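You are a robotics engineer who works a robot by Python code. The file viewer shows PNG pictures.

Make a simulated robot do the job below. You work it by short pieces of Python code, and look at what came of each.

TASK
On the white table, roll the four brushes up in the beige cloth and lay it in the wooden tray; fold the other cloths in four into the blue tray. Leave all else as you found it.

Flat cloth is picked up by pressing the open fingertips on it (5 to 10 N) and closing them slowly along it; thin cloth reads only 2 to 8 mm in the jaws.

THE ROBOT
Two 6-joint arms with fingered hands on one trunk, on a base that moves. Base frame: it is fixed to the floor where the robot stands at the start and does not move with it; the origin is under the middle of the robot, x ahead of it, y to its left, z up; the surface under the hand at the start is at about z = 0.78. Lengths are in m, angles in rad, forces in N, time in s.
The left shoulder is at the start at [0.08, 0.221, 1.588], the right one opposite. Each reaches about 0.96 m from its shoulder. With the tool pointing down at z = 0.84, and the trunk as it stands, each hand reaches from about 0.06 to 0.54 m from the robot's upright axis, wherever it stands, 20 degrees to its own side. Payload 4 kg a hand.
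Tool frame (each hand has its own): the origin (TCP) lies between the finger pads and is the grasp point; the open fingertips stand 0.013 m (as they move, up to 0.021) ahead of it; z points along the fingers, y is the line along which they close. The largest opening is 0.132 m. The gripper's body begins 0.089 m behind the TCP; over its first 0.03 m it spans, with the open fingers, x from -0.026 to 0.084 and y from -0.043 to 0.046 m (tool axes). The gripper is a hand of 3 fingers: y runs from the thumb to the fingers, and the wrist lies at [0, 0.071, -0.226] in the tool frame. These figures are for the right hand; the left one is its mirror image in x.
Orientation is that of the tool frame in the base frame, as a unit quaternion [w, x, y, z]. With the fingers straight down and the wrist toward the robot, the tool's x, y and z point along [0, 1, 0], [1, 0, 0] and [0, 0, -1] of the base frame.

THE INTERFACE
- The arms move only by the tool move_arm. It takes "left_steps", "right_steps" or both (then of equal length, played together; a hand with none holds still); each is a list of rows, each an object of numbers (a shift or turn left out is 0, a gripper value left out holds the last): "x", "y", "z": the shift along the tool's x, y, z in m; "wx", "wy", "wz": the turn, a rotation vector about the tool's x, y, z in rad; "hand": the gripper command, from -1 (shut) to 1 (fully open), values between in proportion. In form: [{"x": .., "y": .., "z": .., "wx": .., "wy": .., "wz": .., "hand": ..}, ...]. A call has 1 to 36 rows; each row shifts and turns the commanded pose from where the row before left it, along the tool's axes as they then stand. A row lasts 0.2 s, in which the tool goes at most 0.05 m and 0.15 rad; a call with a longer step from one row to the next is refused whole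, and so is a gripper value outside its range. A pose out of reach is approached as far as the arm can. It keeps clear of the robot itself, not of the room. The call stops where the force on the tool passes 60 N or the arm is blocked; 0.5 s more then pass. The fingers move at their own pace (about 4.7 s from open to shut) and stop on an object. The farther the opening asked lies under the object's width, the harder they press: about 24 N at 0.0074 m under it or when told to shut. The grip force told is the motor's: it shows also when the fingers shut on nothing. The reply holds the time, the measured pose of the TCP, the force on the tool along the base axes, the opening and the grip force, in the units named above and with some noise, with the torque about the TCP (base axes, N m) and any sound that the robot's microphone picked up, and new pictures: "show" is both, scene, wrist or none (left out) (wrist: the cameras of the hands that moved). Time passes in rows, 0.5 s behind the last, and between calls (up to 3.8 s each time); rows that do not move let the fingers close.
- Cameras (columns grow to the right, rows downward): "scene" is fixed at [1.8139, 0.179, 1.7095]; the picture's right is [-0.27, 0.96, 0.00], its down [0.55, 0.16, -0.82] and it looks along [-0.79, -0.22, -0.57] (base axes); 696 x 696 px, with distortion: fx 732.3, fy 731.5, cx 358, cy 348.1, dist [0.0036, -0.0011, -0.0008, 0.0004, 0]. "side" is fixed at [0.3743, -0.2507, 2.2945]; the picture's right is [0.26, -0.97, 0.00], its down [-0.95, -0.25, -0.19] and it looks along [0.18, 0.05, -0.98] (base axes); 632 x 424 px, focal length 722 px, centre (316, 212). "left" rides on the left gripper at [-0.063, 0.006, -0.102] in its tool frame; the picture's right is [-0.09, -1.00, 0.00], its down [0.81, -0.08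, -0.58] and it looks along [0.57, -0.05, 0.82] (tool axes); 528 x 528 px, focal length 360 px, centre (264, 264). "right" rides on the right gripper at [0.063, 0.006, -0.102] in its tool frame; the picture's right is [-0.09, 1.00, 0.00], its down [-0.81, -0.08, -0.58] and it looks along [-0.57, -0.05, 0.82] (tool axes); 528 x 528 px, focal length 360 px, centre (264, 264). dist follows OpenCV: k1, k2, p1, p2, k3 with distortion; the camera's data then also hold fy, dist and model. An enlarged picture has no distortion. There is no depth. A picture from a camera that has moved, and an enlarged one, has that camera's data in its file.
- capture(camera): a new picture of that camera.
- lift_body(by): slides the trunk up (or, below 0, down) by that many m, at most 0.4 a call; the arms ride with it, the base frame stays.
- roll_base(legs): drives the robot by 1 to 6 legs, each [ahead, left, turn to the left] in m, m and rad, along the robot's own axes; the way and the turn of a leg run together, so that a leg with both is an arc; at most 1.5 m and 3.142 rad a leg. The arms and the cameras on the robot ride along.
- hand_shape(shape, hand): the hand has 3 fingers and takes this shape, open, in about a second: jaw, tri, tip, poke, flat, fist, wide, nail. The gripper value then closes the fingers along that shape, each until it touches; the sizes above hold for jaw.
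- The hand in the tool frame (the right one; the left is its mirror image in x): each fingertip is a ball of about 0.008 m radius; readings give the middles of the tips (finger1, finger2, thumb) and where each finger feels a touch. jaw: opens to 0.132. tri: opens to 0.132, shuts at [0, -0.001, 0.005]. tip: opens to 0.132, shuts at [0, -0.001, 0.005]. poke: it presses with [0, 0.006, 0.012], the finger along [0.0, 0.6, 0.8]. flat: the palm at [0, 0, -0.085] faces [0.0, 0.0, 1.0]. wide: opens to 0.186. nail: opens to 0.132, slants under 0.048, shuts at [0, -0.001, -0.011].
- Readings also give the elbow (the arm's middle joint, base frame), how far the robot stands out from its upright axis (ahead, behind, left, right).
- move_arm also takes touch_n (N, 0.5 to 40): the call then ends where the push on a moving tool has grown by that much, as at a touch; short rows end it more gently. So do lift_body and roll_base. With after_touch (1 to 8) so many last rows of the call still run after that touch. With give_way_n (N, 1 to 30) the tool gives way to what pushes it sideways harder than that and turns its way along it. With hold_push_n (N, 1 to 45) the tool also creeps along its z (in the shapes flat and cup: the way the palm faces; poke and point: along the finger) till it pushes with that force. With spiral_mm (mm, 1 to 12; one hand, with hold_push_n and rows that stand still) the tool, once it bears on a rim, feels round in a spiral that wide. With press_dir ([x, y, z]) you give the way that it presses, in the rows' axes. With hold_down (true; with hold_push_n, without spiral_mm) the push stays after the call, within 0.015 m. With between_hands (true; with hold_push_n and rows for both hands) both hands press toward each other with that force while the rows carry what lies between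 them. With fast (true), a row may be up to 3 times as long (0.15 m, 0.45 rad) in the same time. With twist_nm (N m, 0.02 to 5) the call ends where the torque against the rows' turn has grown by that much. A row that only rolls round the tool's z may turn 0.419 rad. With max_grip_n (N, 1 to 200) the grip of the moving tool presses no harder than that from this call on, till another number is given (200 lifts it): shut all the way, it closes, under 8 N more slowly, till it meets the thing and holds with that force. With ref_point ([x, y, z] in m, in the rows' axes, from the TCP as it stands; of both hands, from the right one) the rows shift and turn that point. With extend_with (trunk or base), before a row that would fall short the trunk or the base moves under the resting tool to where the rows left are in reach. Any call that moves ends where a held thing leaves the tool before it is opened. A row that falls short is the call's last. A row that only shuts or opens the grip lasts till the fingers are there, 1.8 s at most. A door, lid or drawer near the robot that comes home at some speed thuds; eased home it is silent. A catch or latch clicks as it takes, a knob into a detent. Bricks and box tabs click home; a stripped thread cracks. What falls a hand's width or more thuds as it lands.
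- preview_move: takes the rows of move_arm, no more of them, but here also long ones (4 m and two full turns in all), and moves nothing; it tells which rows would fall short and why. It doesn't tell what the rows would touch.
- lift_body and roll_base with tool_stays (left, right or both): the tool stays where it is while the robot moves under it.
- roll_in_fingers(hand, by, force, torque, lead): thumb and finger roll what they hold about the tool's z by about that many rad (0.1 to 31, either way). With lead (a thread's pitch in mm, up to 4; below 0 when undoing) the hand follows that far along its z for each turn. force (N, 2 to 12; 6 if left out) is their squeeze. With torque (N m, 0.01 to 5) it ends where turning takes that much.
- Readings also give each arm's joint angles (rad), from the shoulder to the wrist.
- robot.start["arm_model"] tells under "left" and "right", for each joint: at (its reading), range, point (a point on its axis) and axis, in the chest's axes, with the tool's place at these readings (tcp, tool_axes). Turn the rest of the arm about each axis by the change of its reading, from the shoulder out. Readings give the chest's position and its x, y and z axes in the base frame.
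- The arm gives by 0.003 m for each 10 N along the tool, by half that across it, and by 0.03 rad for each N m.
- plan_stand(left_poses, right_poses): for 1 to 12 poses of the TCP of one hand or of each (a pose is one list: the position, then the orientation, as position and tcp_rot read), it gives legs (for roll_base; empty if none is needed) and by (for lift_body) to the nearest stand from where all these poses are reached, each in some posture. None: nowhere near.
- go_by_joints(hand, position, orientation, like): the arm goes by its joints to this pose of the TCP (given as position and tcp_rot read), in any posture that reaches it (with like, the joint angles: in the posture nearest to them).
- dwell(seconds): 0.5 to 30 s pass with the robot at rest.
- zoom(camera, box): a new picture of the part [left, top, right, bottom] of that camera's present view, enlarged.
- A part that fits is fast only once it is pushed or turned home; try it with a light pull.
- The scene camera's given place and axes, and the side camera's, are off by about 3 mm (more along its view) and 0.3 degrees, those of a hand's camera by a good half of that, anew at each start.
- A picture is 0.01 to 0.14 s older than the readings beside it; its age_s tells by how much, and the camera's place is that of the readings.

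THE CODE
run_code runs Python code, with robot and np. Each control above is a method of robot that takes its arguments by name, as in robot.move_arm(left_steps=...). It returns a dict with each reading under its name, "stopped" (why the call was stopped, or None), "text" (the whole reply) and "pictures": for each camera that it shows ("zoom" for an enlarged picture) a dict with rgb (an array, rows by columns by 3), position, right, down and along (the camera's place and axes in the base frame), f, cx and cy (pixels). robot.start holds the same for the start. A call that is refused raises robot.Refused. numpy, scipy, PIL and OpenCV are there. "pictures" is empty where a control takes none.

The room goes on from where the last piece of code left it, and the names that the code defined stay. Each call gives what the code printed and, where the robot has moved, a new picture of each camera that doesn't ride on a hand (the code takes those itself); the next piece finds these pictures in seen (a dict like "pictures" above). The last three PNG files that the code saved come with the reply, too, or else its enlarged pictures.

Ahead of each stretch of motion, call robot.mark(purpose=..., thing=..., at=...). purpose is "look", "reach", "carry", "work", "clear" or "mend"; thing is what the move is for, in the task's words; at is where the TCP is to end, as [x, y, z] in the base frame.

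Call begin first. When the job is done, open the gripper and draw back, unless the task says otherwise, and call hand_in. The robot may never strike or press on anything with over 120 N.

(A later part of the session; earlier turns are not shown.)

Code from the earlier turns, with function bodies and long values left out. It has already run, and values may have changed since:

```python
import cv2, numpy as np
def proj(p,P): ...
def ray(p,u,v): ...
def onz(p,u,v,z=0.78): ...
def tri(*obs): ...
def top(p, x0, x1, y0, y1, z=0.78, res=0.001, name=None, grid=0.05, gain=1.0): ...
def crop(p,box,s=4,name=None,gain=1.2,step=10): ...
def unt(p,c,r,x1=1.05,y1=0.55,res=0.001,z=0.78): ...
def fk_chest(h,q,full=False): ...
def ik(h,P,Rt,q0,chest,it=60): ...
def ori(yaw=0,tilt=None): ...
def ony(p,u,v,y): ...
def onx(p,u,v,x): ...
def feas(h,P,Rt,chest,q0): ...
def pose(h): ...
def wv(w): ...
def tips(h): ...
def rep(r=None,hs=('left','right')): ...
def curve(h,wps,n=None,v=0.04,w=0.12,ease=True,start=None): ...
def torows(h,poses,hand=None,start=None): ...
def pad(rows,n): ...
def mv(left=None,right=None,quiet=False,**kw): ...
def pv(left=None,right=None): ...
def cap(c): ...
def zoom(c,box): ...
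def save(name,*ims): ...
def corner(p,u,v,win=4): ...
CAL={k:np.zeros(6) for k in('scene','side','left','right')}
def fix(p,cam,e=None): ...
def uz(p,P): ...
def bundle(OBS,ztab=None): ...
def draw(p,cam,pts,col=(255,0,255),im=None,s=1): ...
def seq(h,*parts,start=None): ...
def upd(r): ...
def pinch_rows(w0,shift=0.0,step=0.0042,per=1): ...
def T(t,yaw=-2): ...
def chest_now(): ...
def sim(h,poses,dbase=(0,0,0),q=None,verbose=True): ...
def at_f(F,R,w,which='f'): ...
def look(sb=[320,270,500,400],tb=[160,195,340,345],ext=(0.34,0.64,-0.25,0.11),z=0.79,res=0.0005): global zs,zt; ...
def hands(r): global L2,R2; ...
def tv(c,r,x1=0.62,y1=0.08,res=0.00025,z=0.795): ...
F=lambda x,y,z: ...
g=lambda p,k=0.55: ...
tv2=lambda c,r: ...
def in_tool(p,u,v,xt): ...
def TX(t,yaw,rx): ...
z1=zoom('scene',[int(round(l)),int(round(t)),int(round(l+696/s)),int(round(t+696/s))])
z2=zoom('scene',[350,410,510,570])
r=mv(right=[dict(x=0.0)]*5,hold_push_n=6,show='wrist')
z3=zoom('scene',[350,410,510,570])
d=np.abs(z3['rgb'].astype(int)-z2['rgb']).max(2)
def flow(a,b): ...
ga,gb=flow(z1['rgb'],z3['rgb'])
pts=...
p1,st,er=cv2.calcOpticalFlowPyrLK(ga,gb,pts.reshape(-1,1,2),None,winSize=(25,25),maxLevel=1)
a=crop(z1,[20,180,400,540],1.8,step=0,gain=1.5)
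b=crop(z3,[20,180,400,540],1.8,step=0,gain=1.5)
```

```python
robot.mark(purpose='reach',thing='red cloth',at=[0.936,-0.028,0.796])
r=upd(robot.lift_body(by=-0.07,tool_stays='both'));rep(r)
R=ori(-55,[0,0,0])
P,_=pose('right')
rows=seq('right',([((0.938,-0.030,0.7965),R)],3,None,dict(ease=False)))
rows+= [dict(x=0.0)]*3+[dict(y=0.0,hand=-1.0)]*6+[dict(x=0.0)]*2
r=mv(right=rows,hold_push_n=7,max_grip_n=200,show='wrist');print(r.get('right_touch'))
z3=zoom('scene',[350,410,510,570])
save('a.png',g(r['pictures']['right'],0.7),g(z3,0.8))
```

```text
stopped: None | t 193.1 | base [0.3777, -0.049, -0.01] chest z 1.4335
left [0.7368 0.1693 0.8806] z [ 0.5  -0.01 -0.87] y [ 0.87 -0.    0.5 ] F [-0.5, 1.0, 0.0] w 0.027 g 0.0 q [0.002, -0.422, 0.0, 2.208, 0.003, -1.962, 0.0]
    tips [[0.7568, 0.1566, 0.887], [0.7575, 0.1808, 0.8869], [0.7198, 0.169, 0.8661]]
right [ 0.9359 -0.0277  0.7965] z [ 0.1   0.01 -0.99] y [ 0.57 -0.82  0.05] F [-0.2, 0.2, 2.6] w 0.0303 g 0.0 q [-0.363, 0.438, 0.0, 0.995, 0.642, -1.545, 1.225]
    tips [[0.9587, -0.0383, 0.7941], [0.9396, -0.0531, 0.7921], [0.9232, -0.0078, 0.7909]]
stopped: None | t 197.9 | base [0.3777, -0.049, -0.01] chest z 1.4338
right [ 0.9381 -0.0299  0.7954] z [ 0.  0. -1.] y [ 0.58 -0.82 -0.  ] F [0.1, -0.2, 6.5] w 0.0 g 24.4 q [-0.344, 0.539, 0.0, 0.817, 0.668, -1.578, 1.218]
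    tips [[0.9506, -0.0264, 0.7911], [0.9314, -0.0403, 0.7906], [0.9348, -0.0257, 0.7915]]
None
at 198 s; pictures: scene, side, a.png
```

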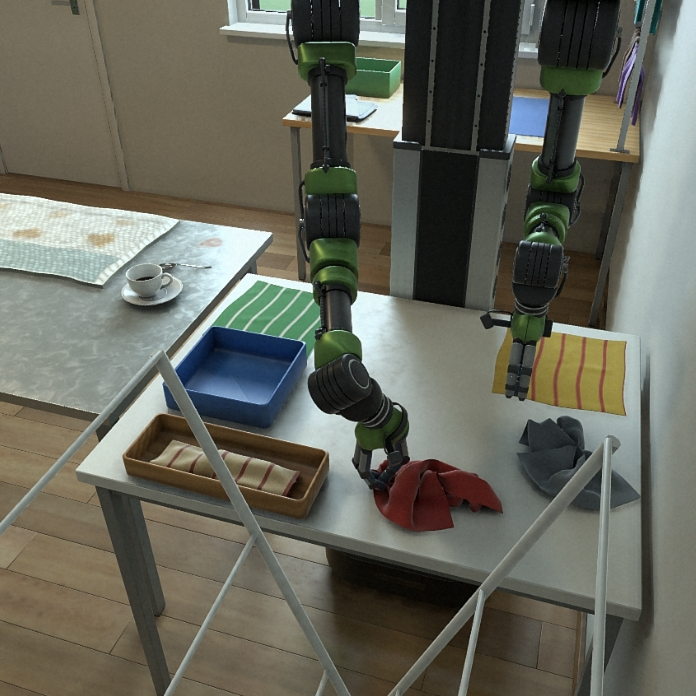

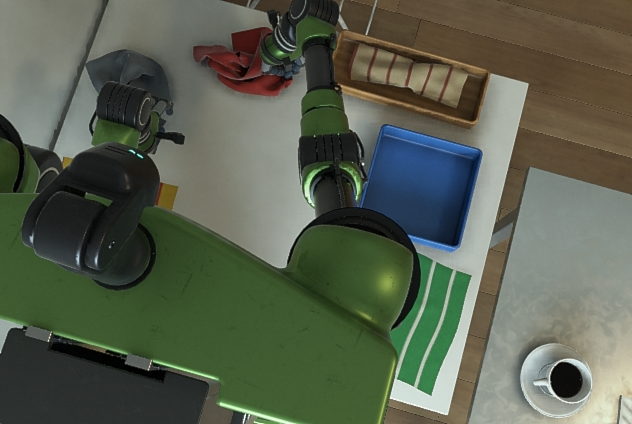

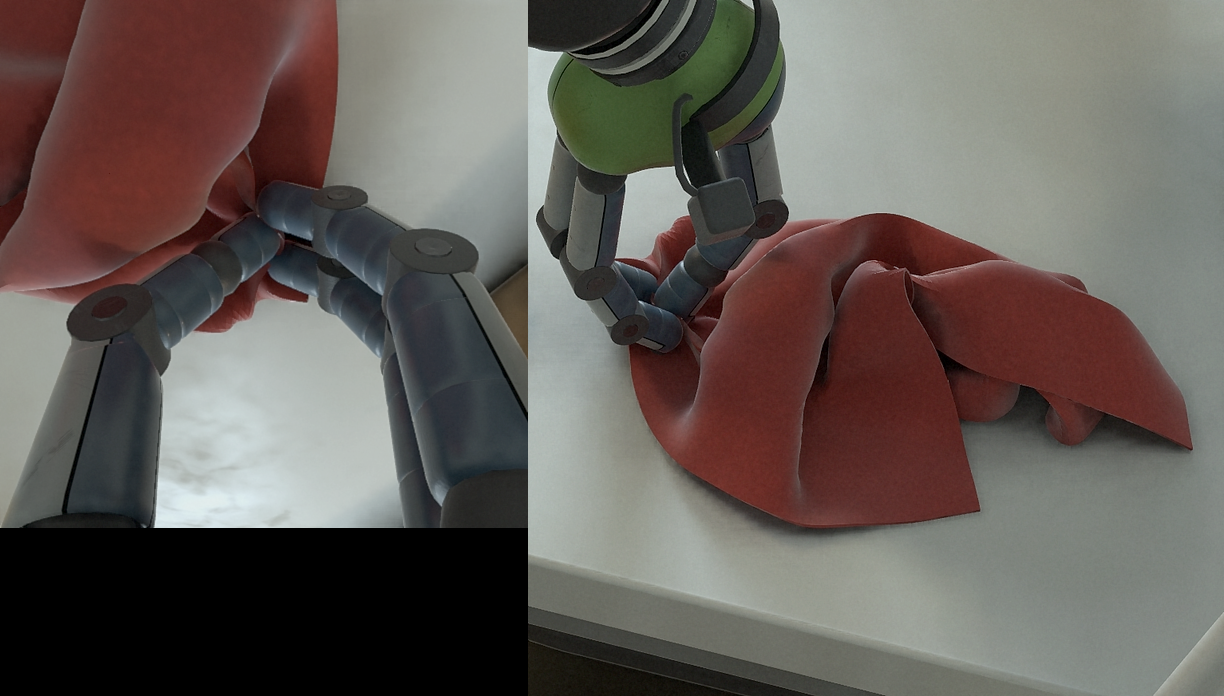

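```python
psR=curve('right',[((0.937,-0.04,0.82),ori(-52,[0,-3,0])),((0.93,-0.088,0.838),ori(-35,[0,-8,0]))],n=12)
psL=curve('left',[((0.86,0.13,0.872),ori(16,[0,-25,0])),((0.968,0.088,0.862),ori(27,[0,-13,0]))],n=12)
sim('right',psR);sim('left',psL)
r=pv(left=torows('left',psL),right=torows('right',psR))
```

```text
right elbow y max -0.197 min -0.222, z min 1.10 | wrist y max -0.090 z min 1.03 | err max 0.0002 at 7 | dq max 0.08 | q end [-0.28  0.39  0.    1.19  0.52 -1.89  0.95]
left elbow y max 0.173 min 0.154, z min 1.06 | wrist y max 0.169 z min 1.10 | err max 0.0215 at 7 | dq max 0.11 | q end [-0.09  0.39  0.    1.27  0.37 -2.01  0.64]
left hand would fall short: row 4, 6, 7, 8, 9, 10, 11 (row 4: joint 5 at its end (1 is at the shoulder); short by 0.023 m and 0.052 rad; the last pose is in reach with the trunk moved by 0.05 m; with extend_with the robot looks for a place from which the rows are in reach)
left fingertips at the last pose, as now bent (base frame): [[0.993, 0.087, 0.863], [0.982, 0.108, 0.86], [0.95, 0.078, 0.854]]
right fingertips at the last pose, as now bent (base frame): [[0.94, -0.081, 0.832], [0.927, -0.101, 0.831], [0.925, -0.085, 0.831]]
at 198 s; pictures: scene, side
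```

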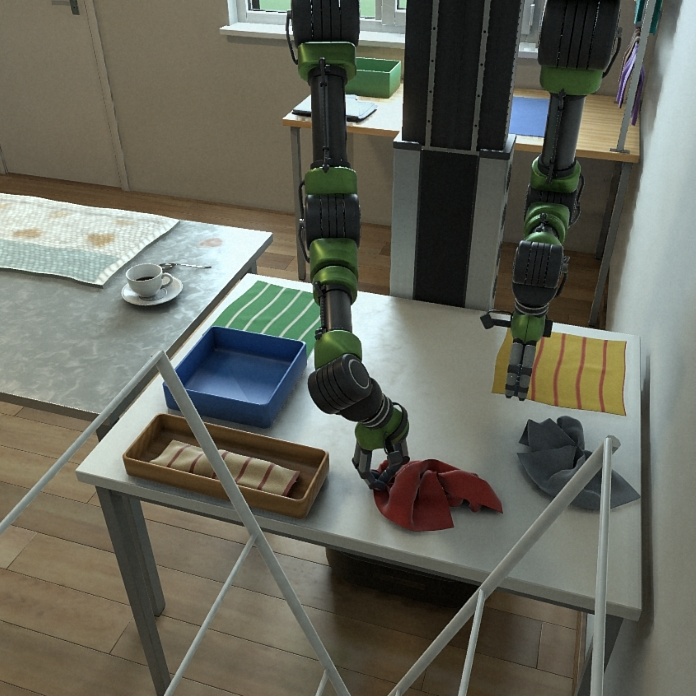

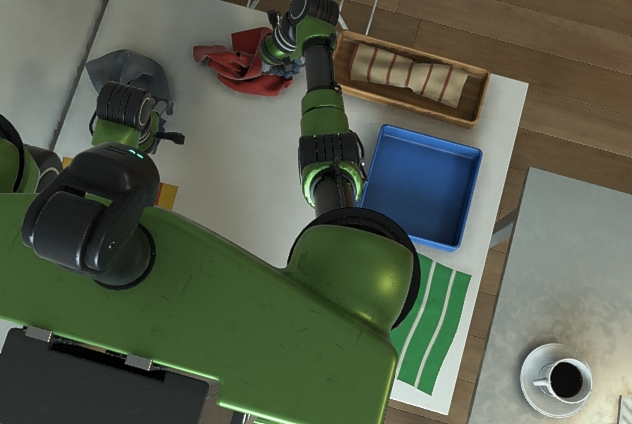

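```python
psL=curve('left',[((0.86,0.13,0.872),ori(16,[0,-29,0])),((0.972,0.088,0.862),ori(27,[0,-19,0]))],n=12)
q,e,_,_=sim('left',psL)
r=pv(left=torows('left',psL),right=torows('right',psR))
if 'fall short' not in r['text']:
    robot.mark(purpose='reach',thing='red cloth, second corner',at=[0.972,0.088,0.862])
    r=mv(left=torows('left',psL,wv(0.027)),right=torows('right',psR),show='wrist')
    L2=r['pictures']['left'];R2=r['pictures']['right'];save('h.png',g(L2,0.7),g(R2,0.7))
    zs=zoom('scene',[340,400,520,580]);save('z.png',g(zs,0.8))
```

```text
left elbow y max 0.173 min 0.155, z min 1.06 | wrist y max 0.169 z min 1.10 | err max 0.0000 at 7 | dq max 0.10 | q end [-0.09  0.33  0.    1.36  0.35 -1.95  0.61]
every row is in reach
left fingertips at the last pose, as now bent (base frame): [[0.997, 0.087, 0.865], [0.986, 0.108, 0.862], [0.955, 0.078, 0.852]]
right fingertips at the last pose, as now bent (base frame): [[0.94, -0.081, 0.832], [0.927, -0.101, 0.831], [0.925, -0.085, 0.831]]
stopped: None | t 200.8 | base [0.3777, -0.049, -0.01] chest z 1.4338
left [0.9717 0.0875 0.8619] z [ 0.33 -0.   -0.95] y [0.84 0.45 0.29] F [0.2, 0.6, 0.1] w 0.0274 g 0.0 q [-0.096, 0.316, 0.0, 1.389, 0.351, -1.958, 0.611]
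    tips [[0.9968, 0.0868, 0.8651], [0.9861, 0.1073, 0.8617], [0.9546, 0.0773, 0.8517]]
right [ 0.9293 -0.0886  0.8351] z [ 0.14 -0.   -0.99] y [ 0.81 -0.58  0.12] F [-0.8, 0.6, -0.2] w 0.0 g 23.7 q [-0.288, 0.374, 0.0, 1.22, 0.515, -1.887, 0.958]
    tips [[0.9404, -0.0812, 0.8323], [0.9271, -0.1007, 0.83], [0.9258, -0.0861, 0.8307]]
at 201 s; pictures: scene, side, h.png, z.png
```

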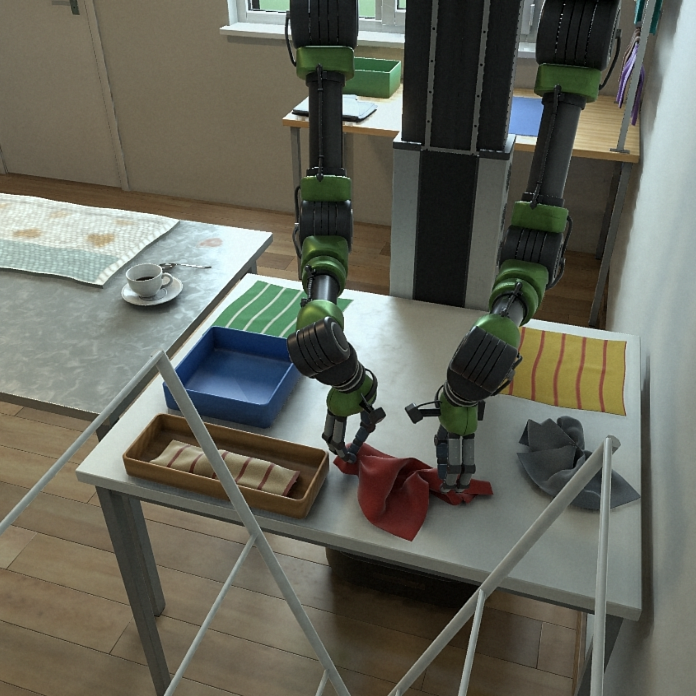

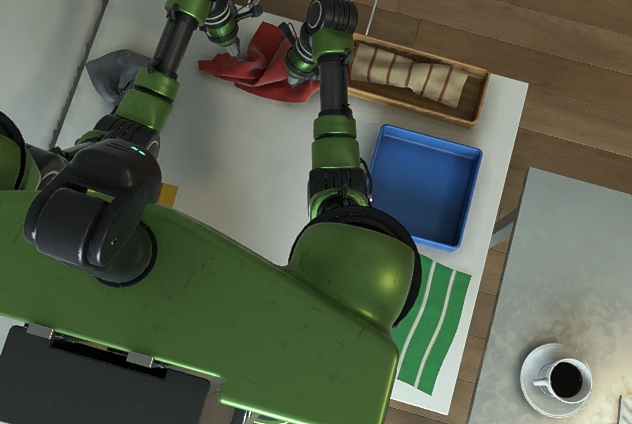

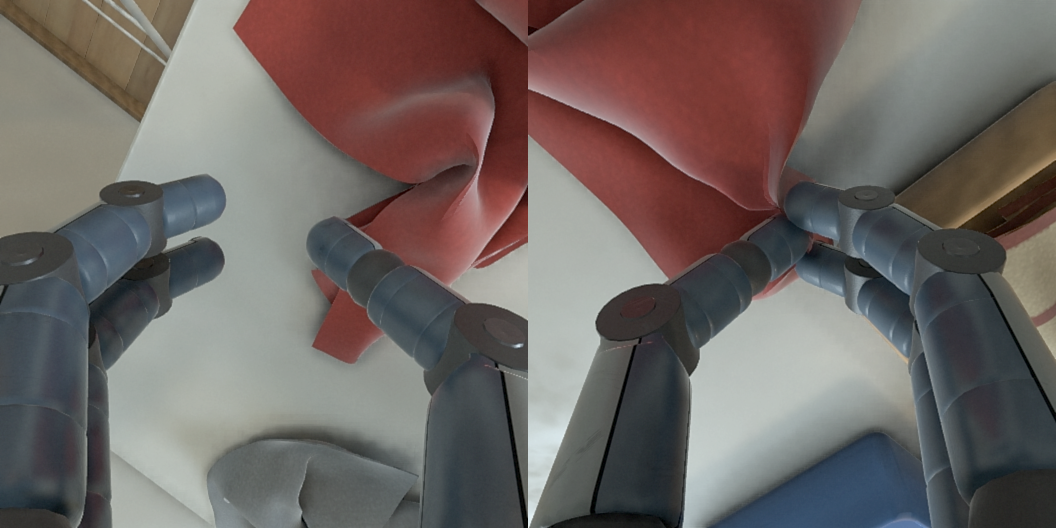

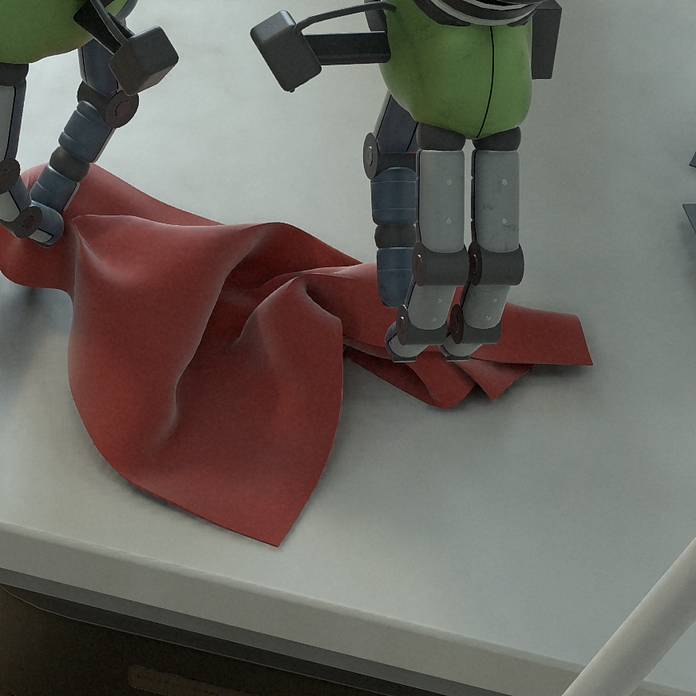

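```python
zt=zoom('side',[185,0,345,110])
fs=fix(zs,'scene');fl=fix(L2,'left') if 'left' in CAL else L2
print(CAL.keys())
print('c2',tri((fs,278,546),(fl,234,27)),onz(fs,278,546,0.7815))
print('c1',tri((fs,592,365),(fl,313,346)))
print('c4?',tri((fs,494,399),(fl,313,271)))
print('edge',onz(fs,120,475,0.7815),onz(fs,80,415,0.785),onz(fs,310,485,0.7815),onz(fl,290,110,0.785))
a=top(fix(zt,'side'),0.82,1.08,-0.16,0.22,z=0.79,res=0.0005,gain=1.4)
b=top(fl,0.82,1.08,-0.16,0.22,z=0.785,res=0.0005,gain=1.3)
save('a.png',a);save('b.png',b)
```

```text
dict_keys(['scene', 'side', 'left', 'right'])
c2 (array([1.0455, 0.0488, 0.7795]), [0.00025128274447450686, 0.00025128274447448783]) [1.0471 0.0494 0.7815]
c1 (array([0.9138, 0.1615, 0.787 ]), [0.001055366513710967, 0.0010553665137110787])
c4? (array([0.943 , 0.1229, 0.7836]), [0.0006268134296329429, 0.0006268134296330953])
edge [ 1.0286 -0.0234  0.7815] [ 1.0041 -0.0481  0.785 ] [1.0115 0.0552 0.7815] [1.0017 0.0621 0.785 ]
at 201 s; pictures: a.png, b.png
```

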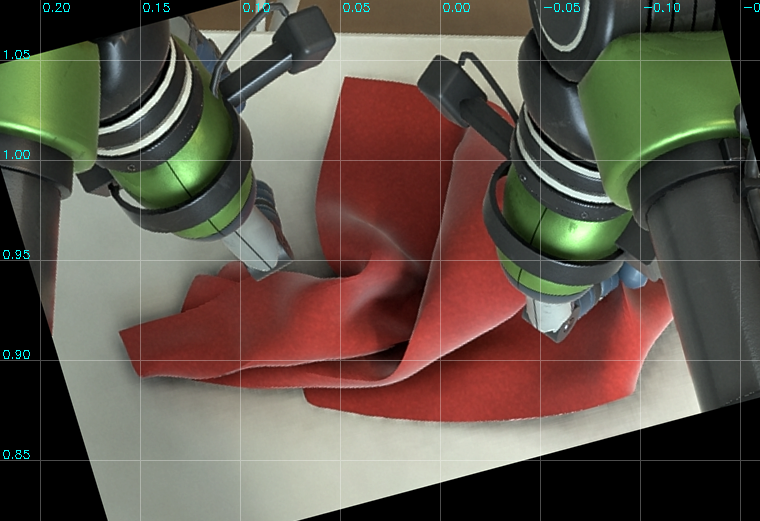

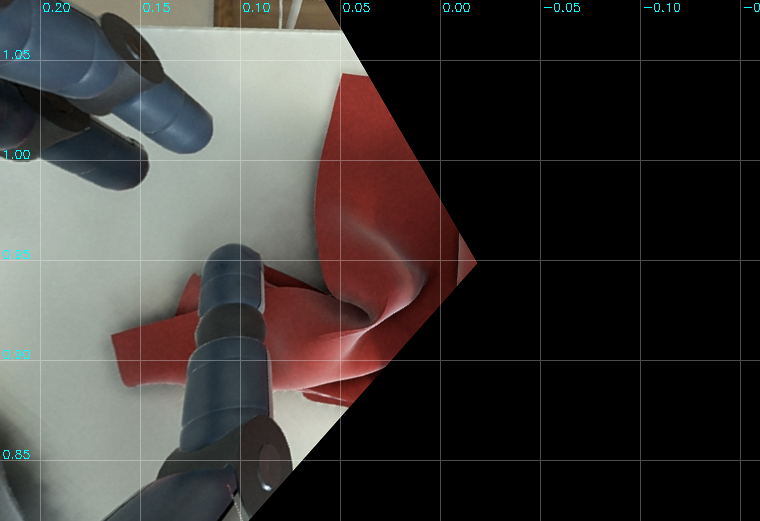

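```python
for dz in (0,-0.03,-0.06):
  for yw in (-14,10,30,50,76):
    print(dz,yw,end=' ');sim('left',[(np.array([1.010,0.031,0.797]),ori(yw))]*4,dbase=(0,0,dz))
zs2=zoom('scene',[310,410,410,510]);save('z.png',g(zs2,0.7))
```

```text
0 -14 left elbow y max 0.104 min 0.093, z min 1.18 | wrist y max 0.025 z min 1.04 | err max 0.0428 at 2 | dq max 0.40 | q end [-0.24  0.71  0.    0.59  0.   -1.96  0.  ]
0 10 left elbow y max 0.116 min 0.107, z min 1.17 | wrist y max 0.051 z min 1.04 | err max 0.0388 at 2 | dq max 0.40 | q end [-0.2   0.71  0.    0.59  0.25 -1.91  0.38]
0 30 left elbow y max 0.125 min 0.117, z min 1.18 | wrist y max 0.071 z min 1.03 | err max 0.0303 at 2 | dq max 0.40 | q end [-0.16  0.71  0.    0.57  0.43 -1.81  0.68]
0 50 left elbow y max 0.128 min 0.124, z min 1.21 | wrist y max 0.086 z min 1.03 | err max 0.0089 at 2 | dq max 0.26 | q end [-0.14  0.96  0.    0.03  0.58 -1.42  0.8 ]
0 76 left elbow y max 0.139 min 0.139, z min 1.16 | wrist y max 0.100 z min 1.02 | err max 0.0000 at 0 | dq max 0.00 | q end [-0.12  0.64  0.    0.65  0.7  -1.43  1.3 ]
-0.03 -14 left elbow y max 0.100 min 0.090, z min 1.16 | wrist y max 0.021 z min 1.03 | err max 0.0290 at 2 | dq max 0.40 | q end [-0.24  0.77  0.    0.55  0.   -2.    0.  ]
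-0.03 10 left elbow y max 0.111 min 0.103, z min 1.17 | wrist y max 0.047 z min 1.03 | err max 0.0219 at 0 | dq max 0.40 | q end [-0.2   0.8   0.    0.47  0.25 -1.92  0.38]
-0.03 30 left elbow y max 0.118 min 0.115, z min 1.19 | wrist y max 0.067 z min 1.03 | err max 0.0076 at 2 | dq max 0.24 | q end [-0.16  0.99  0.    0.07  0.42 -1.62  0.59]
-0.03 50 left elbow y max 0.130 min 0.130, z min 1.16 | wrist y max 0.085 z min 1.02 | err max 0.0001 at 0 | dq max 0.00 | q end [-0.13  0.75  0.    0.53  0.58 -1.68  0.96]
-0.03 76 left elbow y max 0.141 min 0.141, z min 1.11 | wrist y max 0.100 z min 1.02 | err max 0.0000 at 0 | dq max 0.00 | q end [-0.12  0.59  0.    0.83  0.69 -1.53  1.38]
-0.06 -14 left elbow y max 0.092 min 0.086, z min 1.18 | wrist y max 0.016 z min 1.03 | err max 0.0084 at 2 | dq max 0.25 | q end [-0.24  1.05  0.    0.04  0.   -1.78  0.  ]
-0.06 10 left elbow y max 0.104 min 0.104, z min 1.19 | wrist y max 0.044 z min 1.02 | err max 0.0018 at 0 | dq max 0.00 | q end [-0.2   0.96  0.    0.21  0.25 -1.82  0.36]
-0.06 30 left elbow y max 0.121 min 0.121, z min 1.14 | wrist y max 0.066 z min 1.02 | err max 0.0001 at 0 | dq max 0.00 | q end [-0.16  0.81  0.    0.52  0.44 -1.87  0.71]
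-0.06 50 left elbow y max 0.133 min 0.133, z min 1.11 | wrist y max 0.085 z min 1.02 | err max 0.0000 at 0 | dq max 0.00 | q end [-0.13  0.69  0.    0.74  0.6  -1.8   1.04]
-0.06 76 left elbow y max 0.142 min 0.142, z min 1.08 | wrist y max 0.100 z min 1.02 | err max 0.0000 at 0 | dq max 0.00 | q end [-0.12  0.56  0.    0.96  0.69 -1.61  1.45]
at 201 s; pictures: z.png
```

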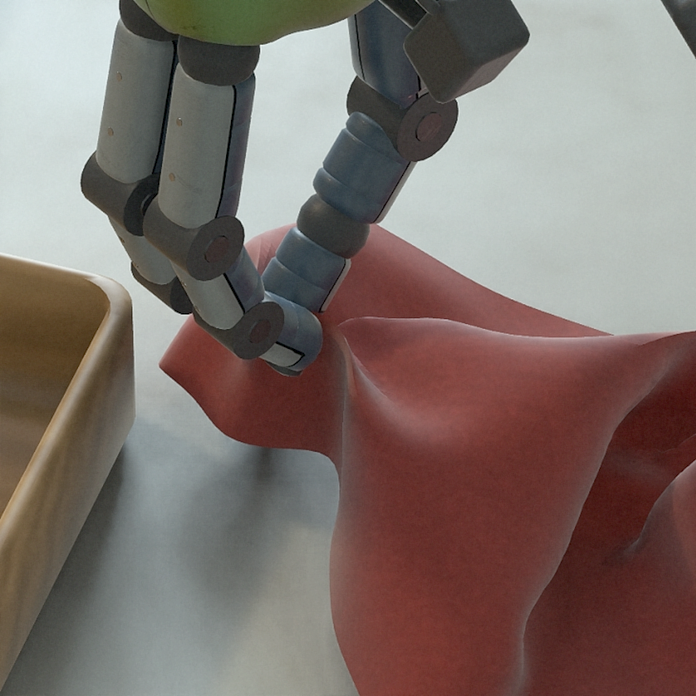

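```python
C=np.array([1.0165,0.025,0.7975])
for yw in (66,70,76):
    psL=curve('left',[((1.0,0.05,0.845),ori(55,[0,-9,0])),(C+[0,0,0.016],ori(yw,[0,-2,0])),(C,ori(yw))])
    print(yw,len(psL));sim('left',psL);pv(left=torows('left',psL))
```

```text
66 9
left elbow y max 0.154 min 0.130, z min 1.09 | wrist y max 0.119 z min 1.02 | err max 0.0001 at 7 | dq max 0.32 | q end [-0.13  0.8   0.    0.35  0.68 -1.42  1.09]
every row is in reach
left fingertips at the last pose, as now bent (base frame): [[1.037, 0.041, 0.793], [1.015, 0.049, 0.793], [1.008, 0.005, 0.794]]
70 9
left elbow y max 0.154 min 0.133, z min 1.09 | wrist y max 0.118 z min 1.02 | err max 0.0000 at 8 | dq max 0.26 | q end [-0.13  0.74  0.    0.46  0.69 -1.42  1.17]
every row is in reach
left fingertips at the last pose, as now bent (base frame): [[1.036, 0.042, 0.793], [1.013, 0.049, 0.793], [1.01, 0.005, 0.794]]
76 10
left elbow y max 0.154 min 0.135, z min 1.09 | wrist y max 0.118 z min 1.02 | err max 0.0000 at 8 | dq max 0.20 | q end [-0.13  0.68  0.    0.57  0.71 -1.4   1.28]
every row is in reach
left fingertips at the last pose, as now bent (base frame): [[1.034, 0.044, 0.793], [1.011, 0.049, 0.793], [1.012, 0.004, 0.794]]
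at 201 s; pictures: scene, side
```

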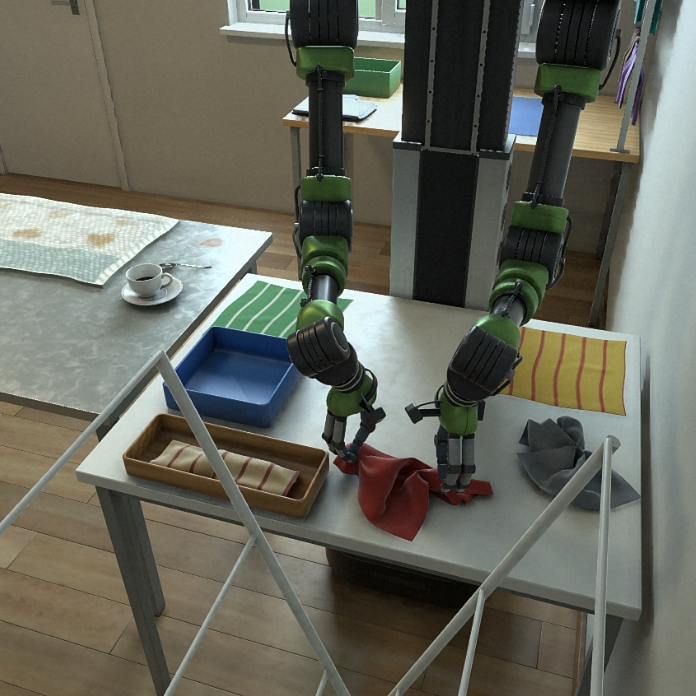

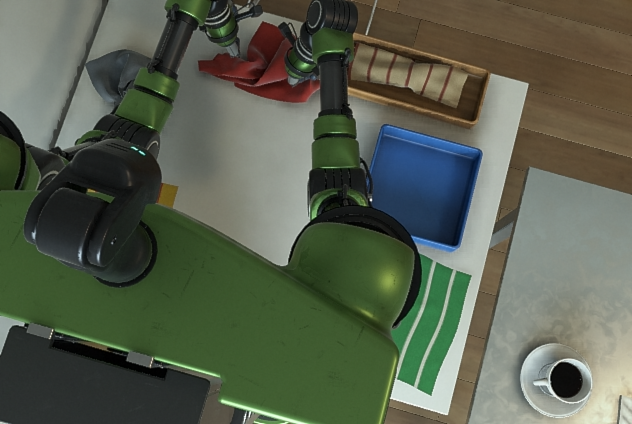

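```python
def pinch(left=False,right=False,n0=4,dy=0.0,f=7,show='wrist'):
    rows=[dict(x=0.0)]*n0+[dict(y=dy/6,hand=-1.0)]*6+[dict(x=0.0)]*2
    return mv(left=rows if left else None,right=rows if right else None,hold_push_n=f,max_grip_n=200,show=show)
C=np.array([1.0155,0.0245,0.7975]);yw=71
psL=curve('left',[((1.0,0.05,0.845),ori(55,[0,-9,0])),(C+[0,0,0.016],ori(yw,[0,-2,0])),(C,ori(yw))],n=11)
robot.mark(purpose='reach',thing='red cloth, second corner',at=C.tolist())
r=mv(left=torows('left',psL),show='wrist');La=r['pictures']['left']
print(r['stopped'])
if r['stopped'] is None and np.linalg.norm(pose('left')[0]-C)<0.004:
    r=pinch(left=True);L2=r['pictures']['left']
    save('h.png',g(La,0.7),g(L2,0.7))
zs=zoom('scene',[340,400,520,580]);save('z.png',g(zs,0.8))
```

```text
stopped: None | t 204.3 | base [0.3777, -0.049, -0.01] chest z 1.4338
left [1.0162 0.0247 0.7973] z [ 0.  0. -1.] y [0.32 0.95 0.  ] F [0.1, -0.2, 0.0] w 0.0274 g 0.0 q [-0.131, 0.691, 0.0, 0.559, 0.686, -1.442, 1.218]
    tips [[1.0344, 0.0415, 0.7921], [1.012, 0.0483, 0.7925], [1.0094, 0.0038, 0.7932]]
None
stopped: None | t 208.5 | base [0.3777, -0.049, -0.01] chest z 1.4338
left [1.0171 0.025  0.7942] z [ 0.  0. -1.] y [0.32 0.95 0.  ] F [0.5, 0.1, 6.3] w 0.0 g 23.7 q [-0.129, 0.71, 0.0, 0.51, 0.689, -1.419, 1.199]
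    tips [[1.0295, 0.0247, 0.7891], [1.007, 0.0323, 0.7905], [1.0158, 0.019, 0.7915]]
at 209 s; pictures: scene, side, h.png, z.png
```

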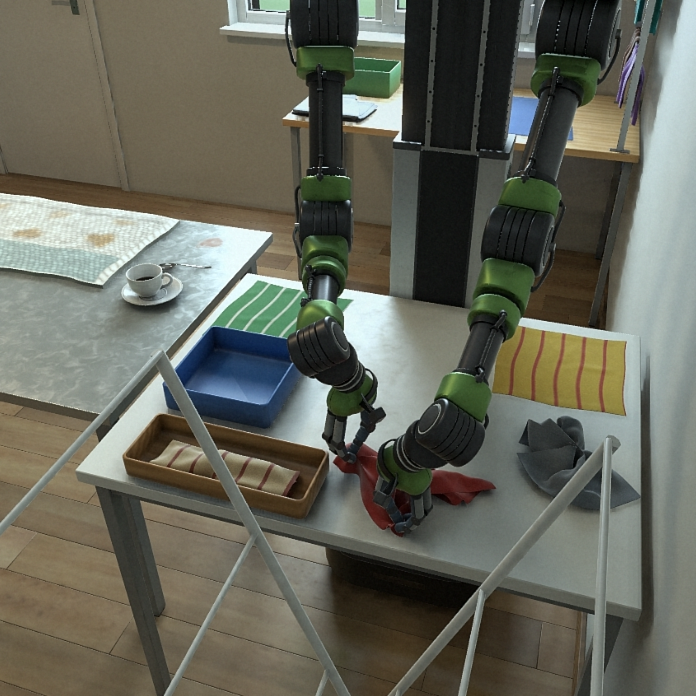

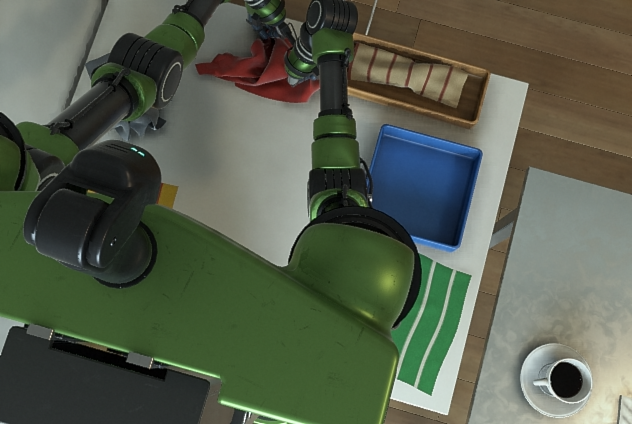

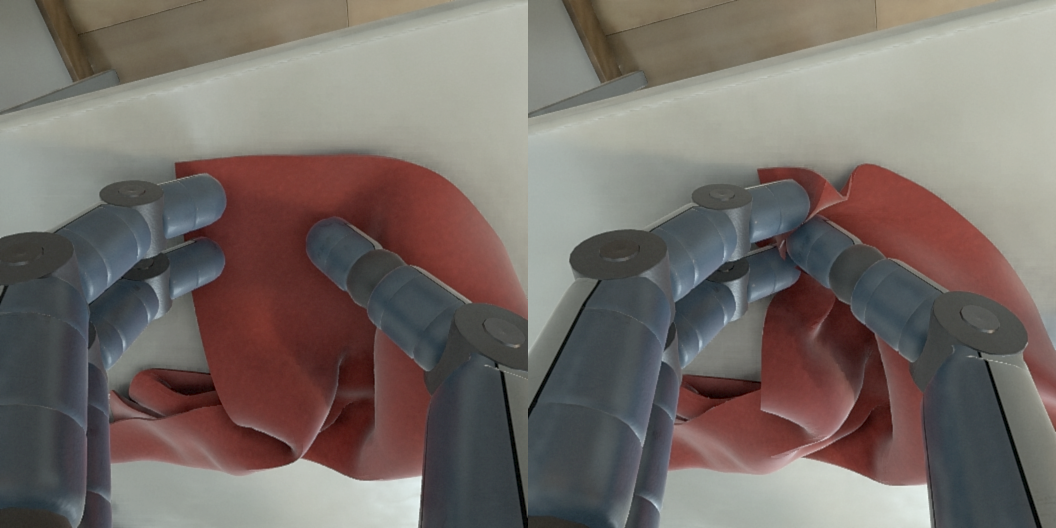

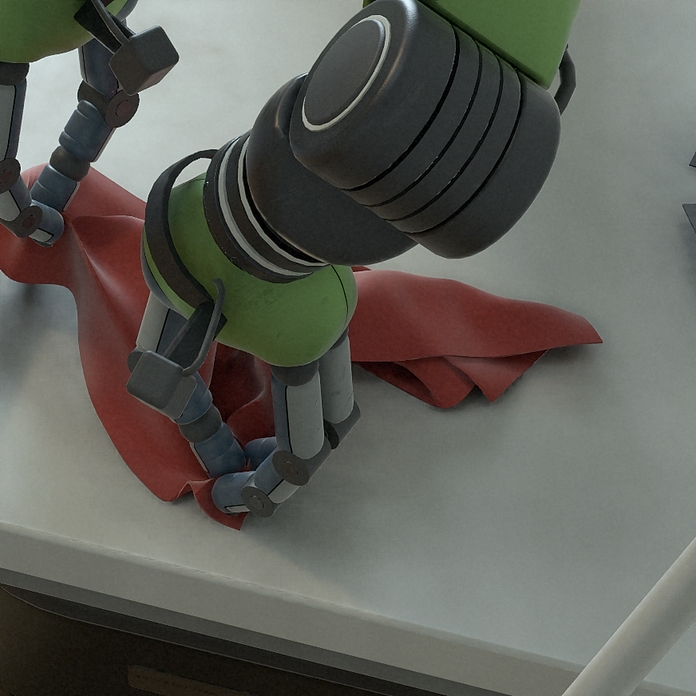

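```python
def mintilt(h,P,yaw,db,q0,tls=range(0,70,5)):
    for tl in tls:
        q,e,E,W=sim(h,[(np.array(P,float),ori(yaw,[0,-tl,0]))]*3,dbase=db,q=q0,verbose=False)
        q,e,E,W=sim(h,[(np.array(P,float),ori(yaw,[0,-tl,0]))],dbase=db,q=q,verbose=False)
        if e<0.001 and abs(q[5])<1.96: return tl,round(E[0,1],3),q.round(2).tolist()
for yw in (45,60,80):
    print('yaw',yw)
    print(mintilt('left',(0.90,0.03,0.885),yw,(0,0,0),[0,0.3,0,1.3,0.5,-1.6,1]))
    for x,z in [(0.9,1.04),(0.78,0.98),(0.66,0.91),(0.72,0.86),(0.785,0.80)]:
        print(x,z,mintilt('left',(x,0.03,z),yw,(0,0,0.155),[0,0.1,0,1.3,0.5,-1.4,1]))
print(mintilt('right',(0.90,-0.135,0.885),-10,(0,0,0),None))
```

```text
yaw 45
(15, np.float64(0.151), [-0.2, 0.16, 0.0, 1.65, 0.55, -1.92, 1.1])
0.9 1.04 (15, np.float64(0.151), [-0.2, 0.16, 0.0, 1.65, 0.55, -1.92, 1.1])
0.78 0.98 (5, np.float64(0.166), [-0.25, -0.05, 0.0, 1.73, 0.61, -1.92, 1.16])
0.66 0.91 (0, np.float64(0.194), [-0.34, -0.28, 0.0, 1.72, 0.63, -1.74, 1.15])
0.72 0.86 (0, np.float64(0.17), [-0.28, -0.09, 0.0, 1.4, 0.6, -1.67, 1.02])
0.785 0.8 (0, np.float64(0.146), [-0.23, 0.19, 0.0, 0.87, 0.58, -1.48, 0.84])
yaw 60
(0, np.float64(0.148), [-0.16, 0.28, 0.0, 1.48, 0.7, -1.94, 1.42])
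0.9 1.04 (0, np.float64(0.148), [-0.16, 0.28, 0.0, 1.48, 0.7, -1.94, 1.42])
0.78 0.98 (0, np.float64(0.166), [-0.21, -0.05, 0.0, 1.71, 0.69, -1.83, 1.39])
0.66 0.91 (0, np.float64(0.198), [-0.32, -0.33, 0.0, 1.76, 0.68, -1.59, 1.33])
0.72 0.86 (0, np.float64(0.175), [-0.26, -0.14, 0.0, 1.44, 0.67, -1.53, 1.2])
0.785 0.8 (0, np.float64(0.152), [-0.21, 0.13, 0.0, 0.94, 0.68, -1.37, 1.02])
yaw 80
(0, np.float64(0.153), [-0.15, 0.21, 0.0, 1.57, 0.71, -1.75, 1.7])
0.9 1.04 (0, np.float64(0.153), [-0.15, 0.21, 0.0, 1.57, 0.71, -1.75, 1.7])
0.78 0.98 (0, np.float64(0.172), [-0.2, -0.11, 0.0, 1.77, 0.7, -1.62, 1.66])
0.66 0.91 (0, np.float64(0.205), [-0.32, -0.39, 0.0, 1.8, 0.71, -1.35, 1.58])
0.72 0.86 (0, np.float64(0.18), [-0.25, -0.2, 0.0, 1.5, 0.72, -1.31, 1.45])
0.785 0.8 (0, np.float64(0.159), [-0.2, 0.05, 0.0, 1.04, 0.76, -1.19, 1.27])
(30, np.float64(-0.25), [-0.31, 0.09, 0.0, 1.75, 0.17, -1.95, 0.5])
at 209 s; pictures: none, as the robot has not moved
```

```python
psL=curve('left',[((1.0,0.028,0.83),ori(73)),((0.90,0.032,0.885),ori(75))],n=10)
psR=curve('right',[((0.92,-0.10,0.855),ori(-35,[0,-13,0])),((0.895,-0.128,0.885),ori(-35,[0,-22,0]))],n=10)
print([round(float(np.linalg.norm(a[0]-b[0])),3) for a,b in zip(psL,psR)])
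sim('left',psL);sim('right',psR)
r=pv(left=torows('left',psL),right=torows('right',psR))
if 'fall short' not in r['text']:
    robot.mark(purpose='work',thing='red cloth: lift it open',at=[0.90,0.032,1.04])
    r=mv(left=torows('left',psL),right=torows('right',psR))
    if r['stopped'] is None:
        r=upd(robot.lift_body(by=0.152));rep(r)
zs=zoom('scene',[290,320,530,560]);save('z.png',g(zs,0.8))
L2=cap('left');R2=cap('right');save('h.png',g(L2,0.7),g(R2,0.7))
```

```text
[0.149, 0.148, 0.148, 0.148, 0.149, 0.15, 0.152, 0.154, 0.157, 0.16]
left elbow y max 0.152 min 0.135, z min 1.08 | wrist y max 0.100 z min 1.03 | err max 0.0002 at 9 | dq max 0.15 | q end [-0.14  0.23  0.    1.55  0.72 -1.8   1.62]
right elbow y max -0.224 min -0.251, z min 1.07 | wrist y max -0.130 z min 1.07 | err max 0.0002 at 1 | dq max 0.07 | q end [-0.25  0.11  0.    1.71  0.45 -1.91  0.91]
every row is in reach
left fingertips at the last pose, as now bent (base frame): [[0.912, 0.033, 0.877], [0.889, 0.039, 0.878], [0.898, 0.026, 0.879]]
right fingertips at the last pose, as now bent (base frame): [[0.907, -0.12, 0.884], [0.894, -0.14, 0.88], [0.893, -0.125, 0.88]]
stopped: None | t 211.7 | base [0.3776, -0.049, -0.01] chest z 1.4338
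left [0.8994 0.0324 0.8822] z [ 0. -0. -1.] y [ 0.26  0.97 -0.  ] F [0.3, 0.0, 0.1] w 0.0 g 23.5 q [-0.143, 0.216, 0.0, 1.562, 0.717, -1.796, 1.62]
    tips [[0.9118, 0.0329, 0.8771], [0.8889, 0.0391, 0.8785], [0.8985, 0.0263, 0.8795]]
right [ 0.895  -0.1283  0.8854] z [ 0.37  0.   -0.93] y [ 0.76 -0.57  0.3 ] F [-0.5, 1.4, -0.4] w 0.0 g 24.1 q [-0.253, 0.108, 0.0, 1.726, 0.449, -1.918, 0.909]
    tips [[0.9063, -0.1207, 0.8853], [0.8942, -0.1404, 0.8799], [0.8926, -0.1258, 0.8803]]
stopped: None | t 214.0 | base [0.3777, -0.049, -0.01] chest z 1.5849
left [0.8994 0.0317 1.0335] z [ 0. -0. -1.] y [ 0.26  0.97 -0.  ] F [0.4, 0.2, -0.3] w 0.0 g 24.2 q [-0.145, 0.216, 0.0, 1.56, 0.717, -1.796, 1.621]
    tips [[0.9118, 0.0322, 1.0284], [0.8889, 0.0384, 1.0298], [0.8985, 0.0256, 1.0308]]
right [ 0.8948 -0.1288  1.036 ] z [ 0.37  0.   -0.93] y [ 0.76 -0.57  0.3 ] F [-0.9, 0.8, -0.6] w 0.0 g 23.7 q [-0.251, 0.108, 0.0, 1.724, 0.447, -1.918, 0.909]
    tips [[0.9061, -0.1212, 1.0359], [0.894, -0.1409, 1.0305], [0.8924, -0.1263, 1.0309]]
at 216 s; pictures: scene, side, z.png, h.png
```

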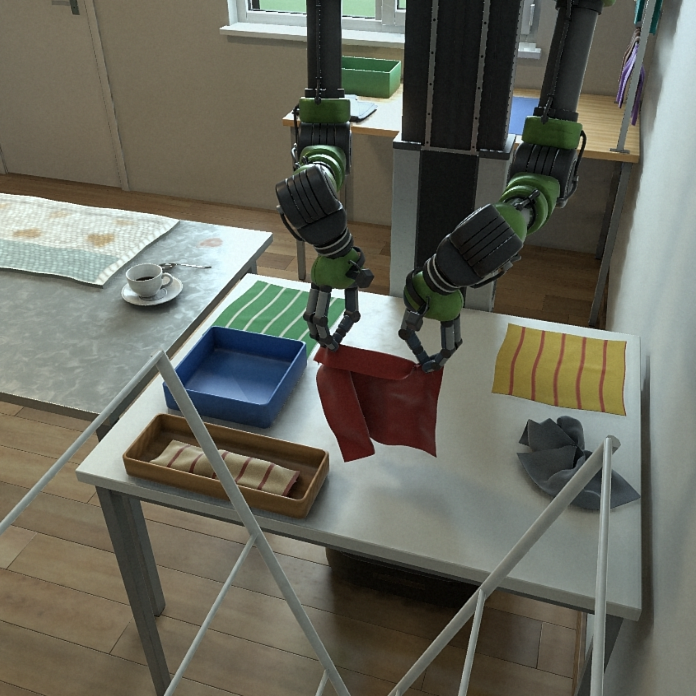

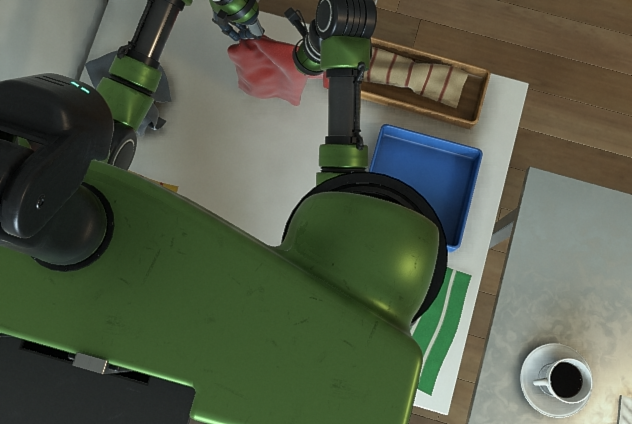

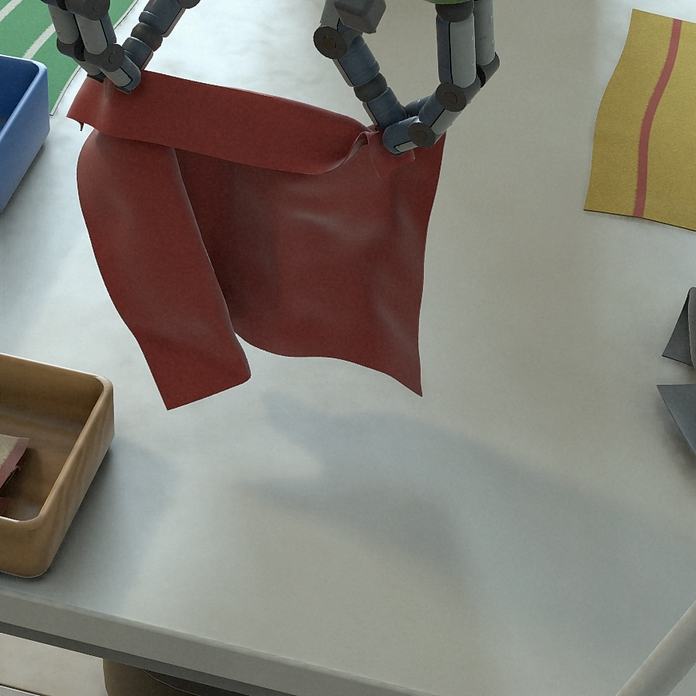

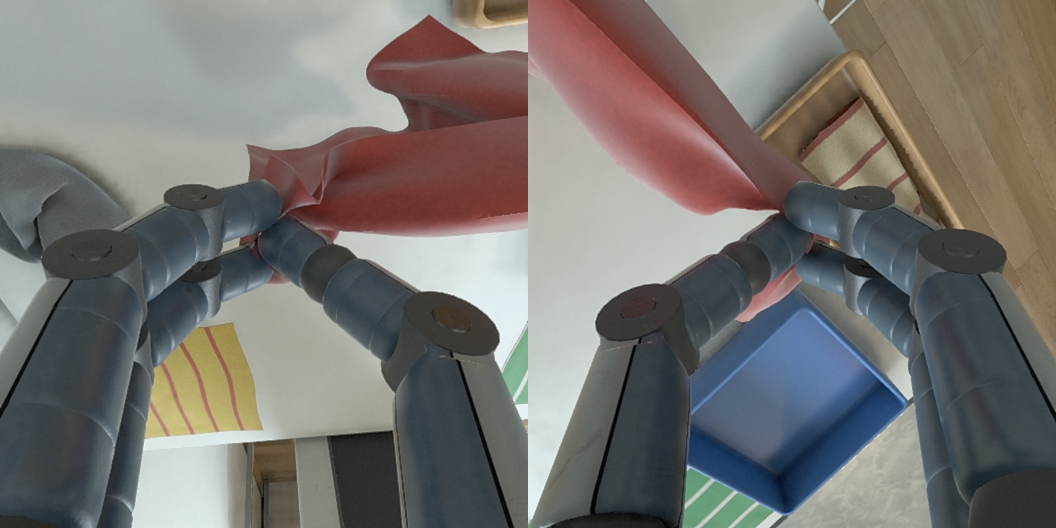

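```python
fs=fix(zs,'scene');fl=fix(L2,'left');fr=fix(R2,'right')
print('bottom right',tri((fs,168,409),(fl,430,15)))
print('pleat',tri((fs,250,377),(fl,368,72)))
print('bottom left',tri((fs,422,396),(fl,247,144)))
print('top flap c3',onx(fs,68,117,0.91),onx(fs,82,130,0.89))
z1=zoom('scene',[300,325,460,485]);zt=zoom('side',[210,10,360,110])
save('z.png',g(z1,0.65),g(zt,0.8))
```

```text
bottom right (array([ 0.938 , -0.0922,  0.8197]), [0.0025683466282486445, 0.002568346628248641])
pleat (array([ 0.9103, -0.0475,  0.831 ]), [0.000614678523841516, 0.0006146785238416392])
bottom left (array([0.8657, 0.0527, 0.8012]), [0.001890858397070804, 0.001890858397070757])
top flap c3 [ 0.91   -0.156   1.0013] [ 0.89   -0.1552  0.9781]
at 217 s; pictures: z.png
```

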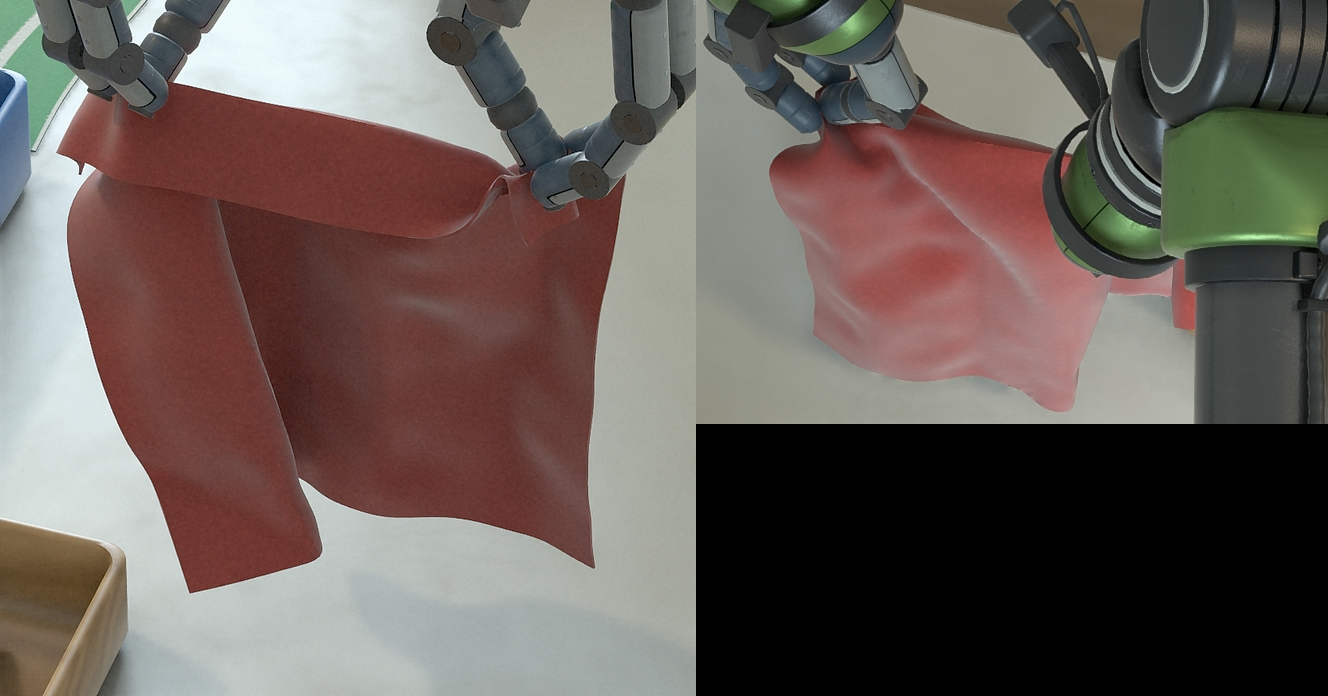

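```python
psR=curve('right',[((0.897,-0.150,1.036),ori(8,[0,-36,0]))],n=10)
sim('right',psR)
r=pv(right=torows('right',psR))
if 'fall short' not in r['text']:
    robot.mark(purpose='work',thing='red cloth: spread it',at=[0.897,-0.150,1.036])
    r=mv(right=torows('right',psR),touch_n=3.5,show='wrist');rep(None,['left']);print(r['text'][:0])
z1=zoom('scene',[295,325,465,495]);zt=zoom('side',[210,10,360,110])
save('z.png',g(z1,0.65),g(zt,0.8))
L2=cap('left');R2=cap('right');save('h.png',g(L2,0.7),g(R2,0.7))
```

```text
right elbow y max -0.250 min -0.255, z min 1.21 | wrist y max -0.140 z min 1.26 | err max 0.0002 at 9 | dq max 0.09 | q end [-0.35  0.02  0.    1.8  -0.07 -1.91  0.21]
every row is in reach
right fingertips at the last pose, as now bent (base frame): [[0.902, -0.137, 1.035], [0.905, -0.16, 1.038], [0.896, -0.15, 1.031]]
stopped: stopped in row 7 (right hand): the force on the tool changed by as much as was asked; the commanded pose now lies on the row's line, as far along as the tool got | t 219.1 | base [0.3777, -0.049, -0.01] chest z 1.5845
right [ 0.8962 -0.1383  1.0368] z [ 0.49 -0.02 -0.87] y [ 0.85 -0.22  0.48] F [-0.8, 3.3, -0.7] w 0.0 g 23.9 q [-0.312, 0.073, 0.0, 1.77, 0.185, -1.963, 0.56]
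    tips [[0.9039, -0.1286, 1.0348], [0.9001, -0.1506, 1.0338], [0.894, -0.1376, 1.0311]]
left [0.9001 0.0313 1.0341] z [ 0. -0. -1.] y [ 0.26  0.97 -0.  ] F [0.3, -2.1, -0.5] w 0.0 g 24.0 q [-0.145, 0.216, 0.0, 1.564, 0.719, -1.798, 1.623]
    tips [[0.9125, 0.0318, 1.029], [0.8896, 0.0379, 1.0304], [0.8992, 0.0252, 1.0314]]
at 221 s; pictures: scene, side, z.png, h.png
```

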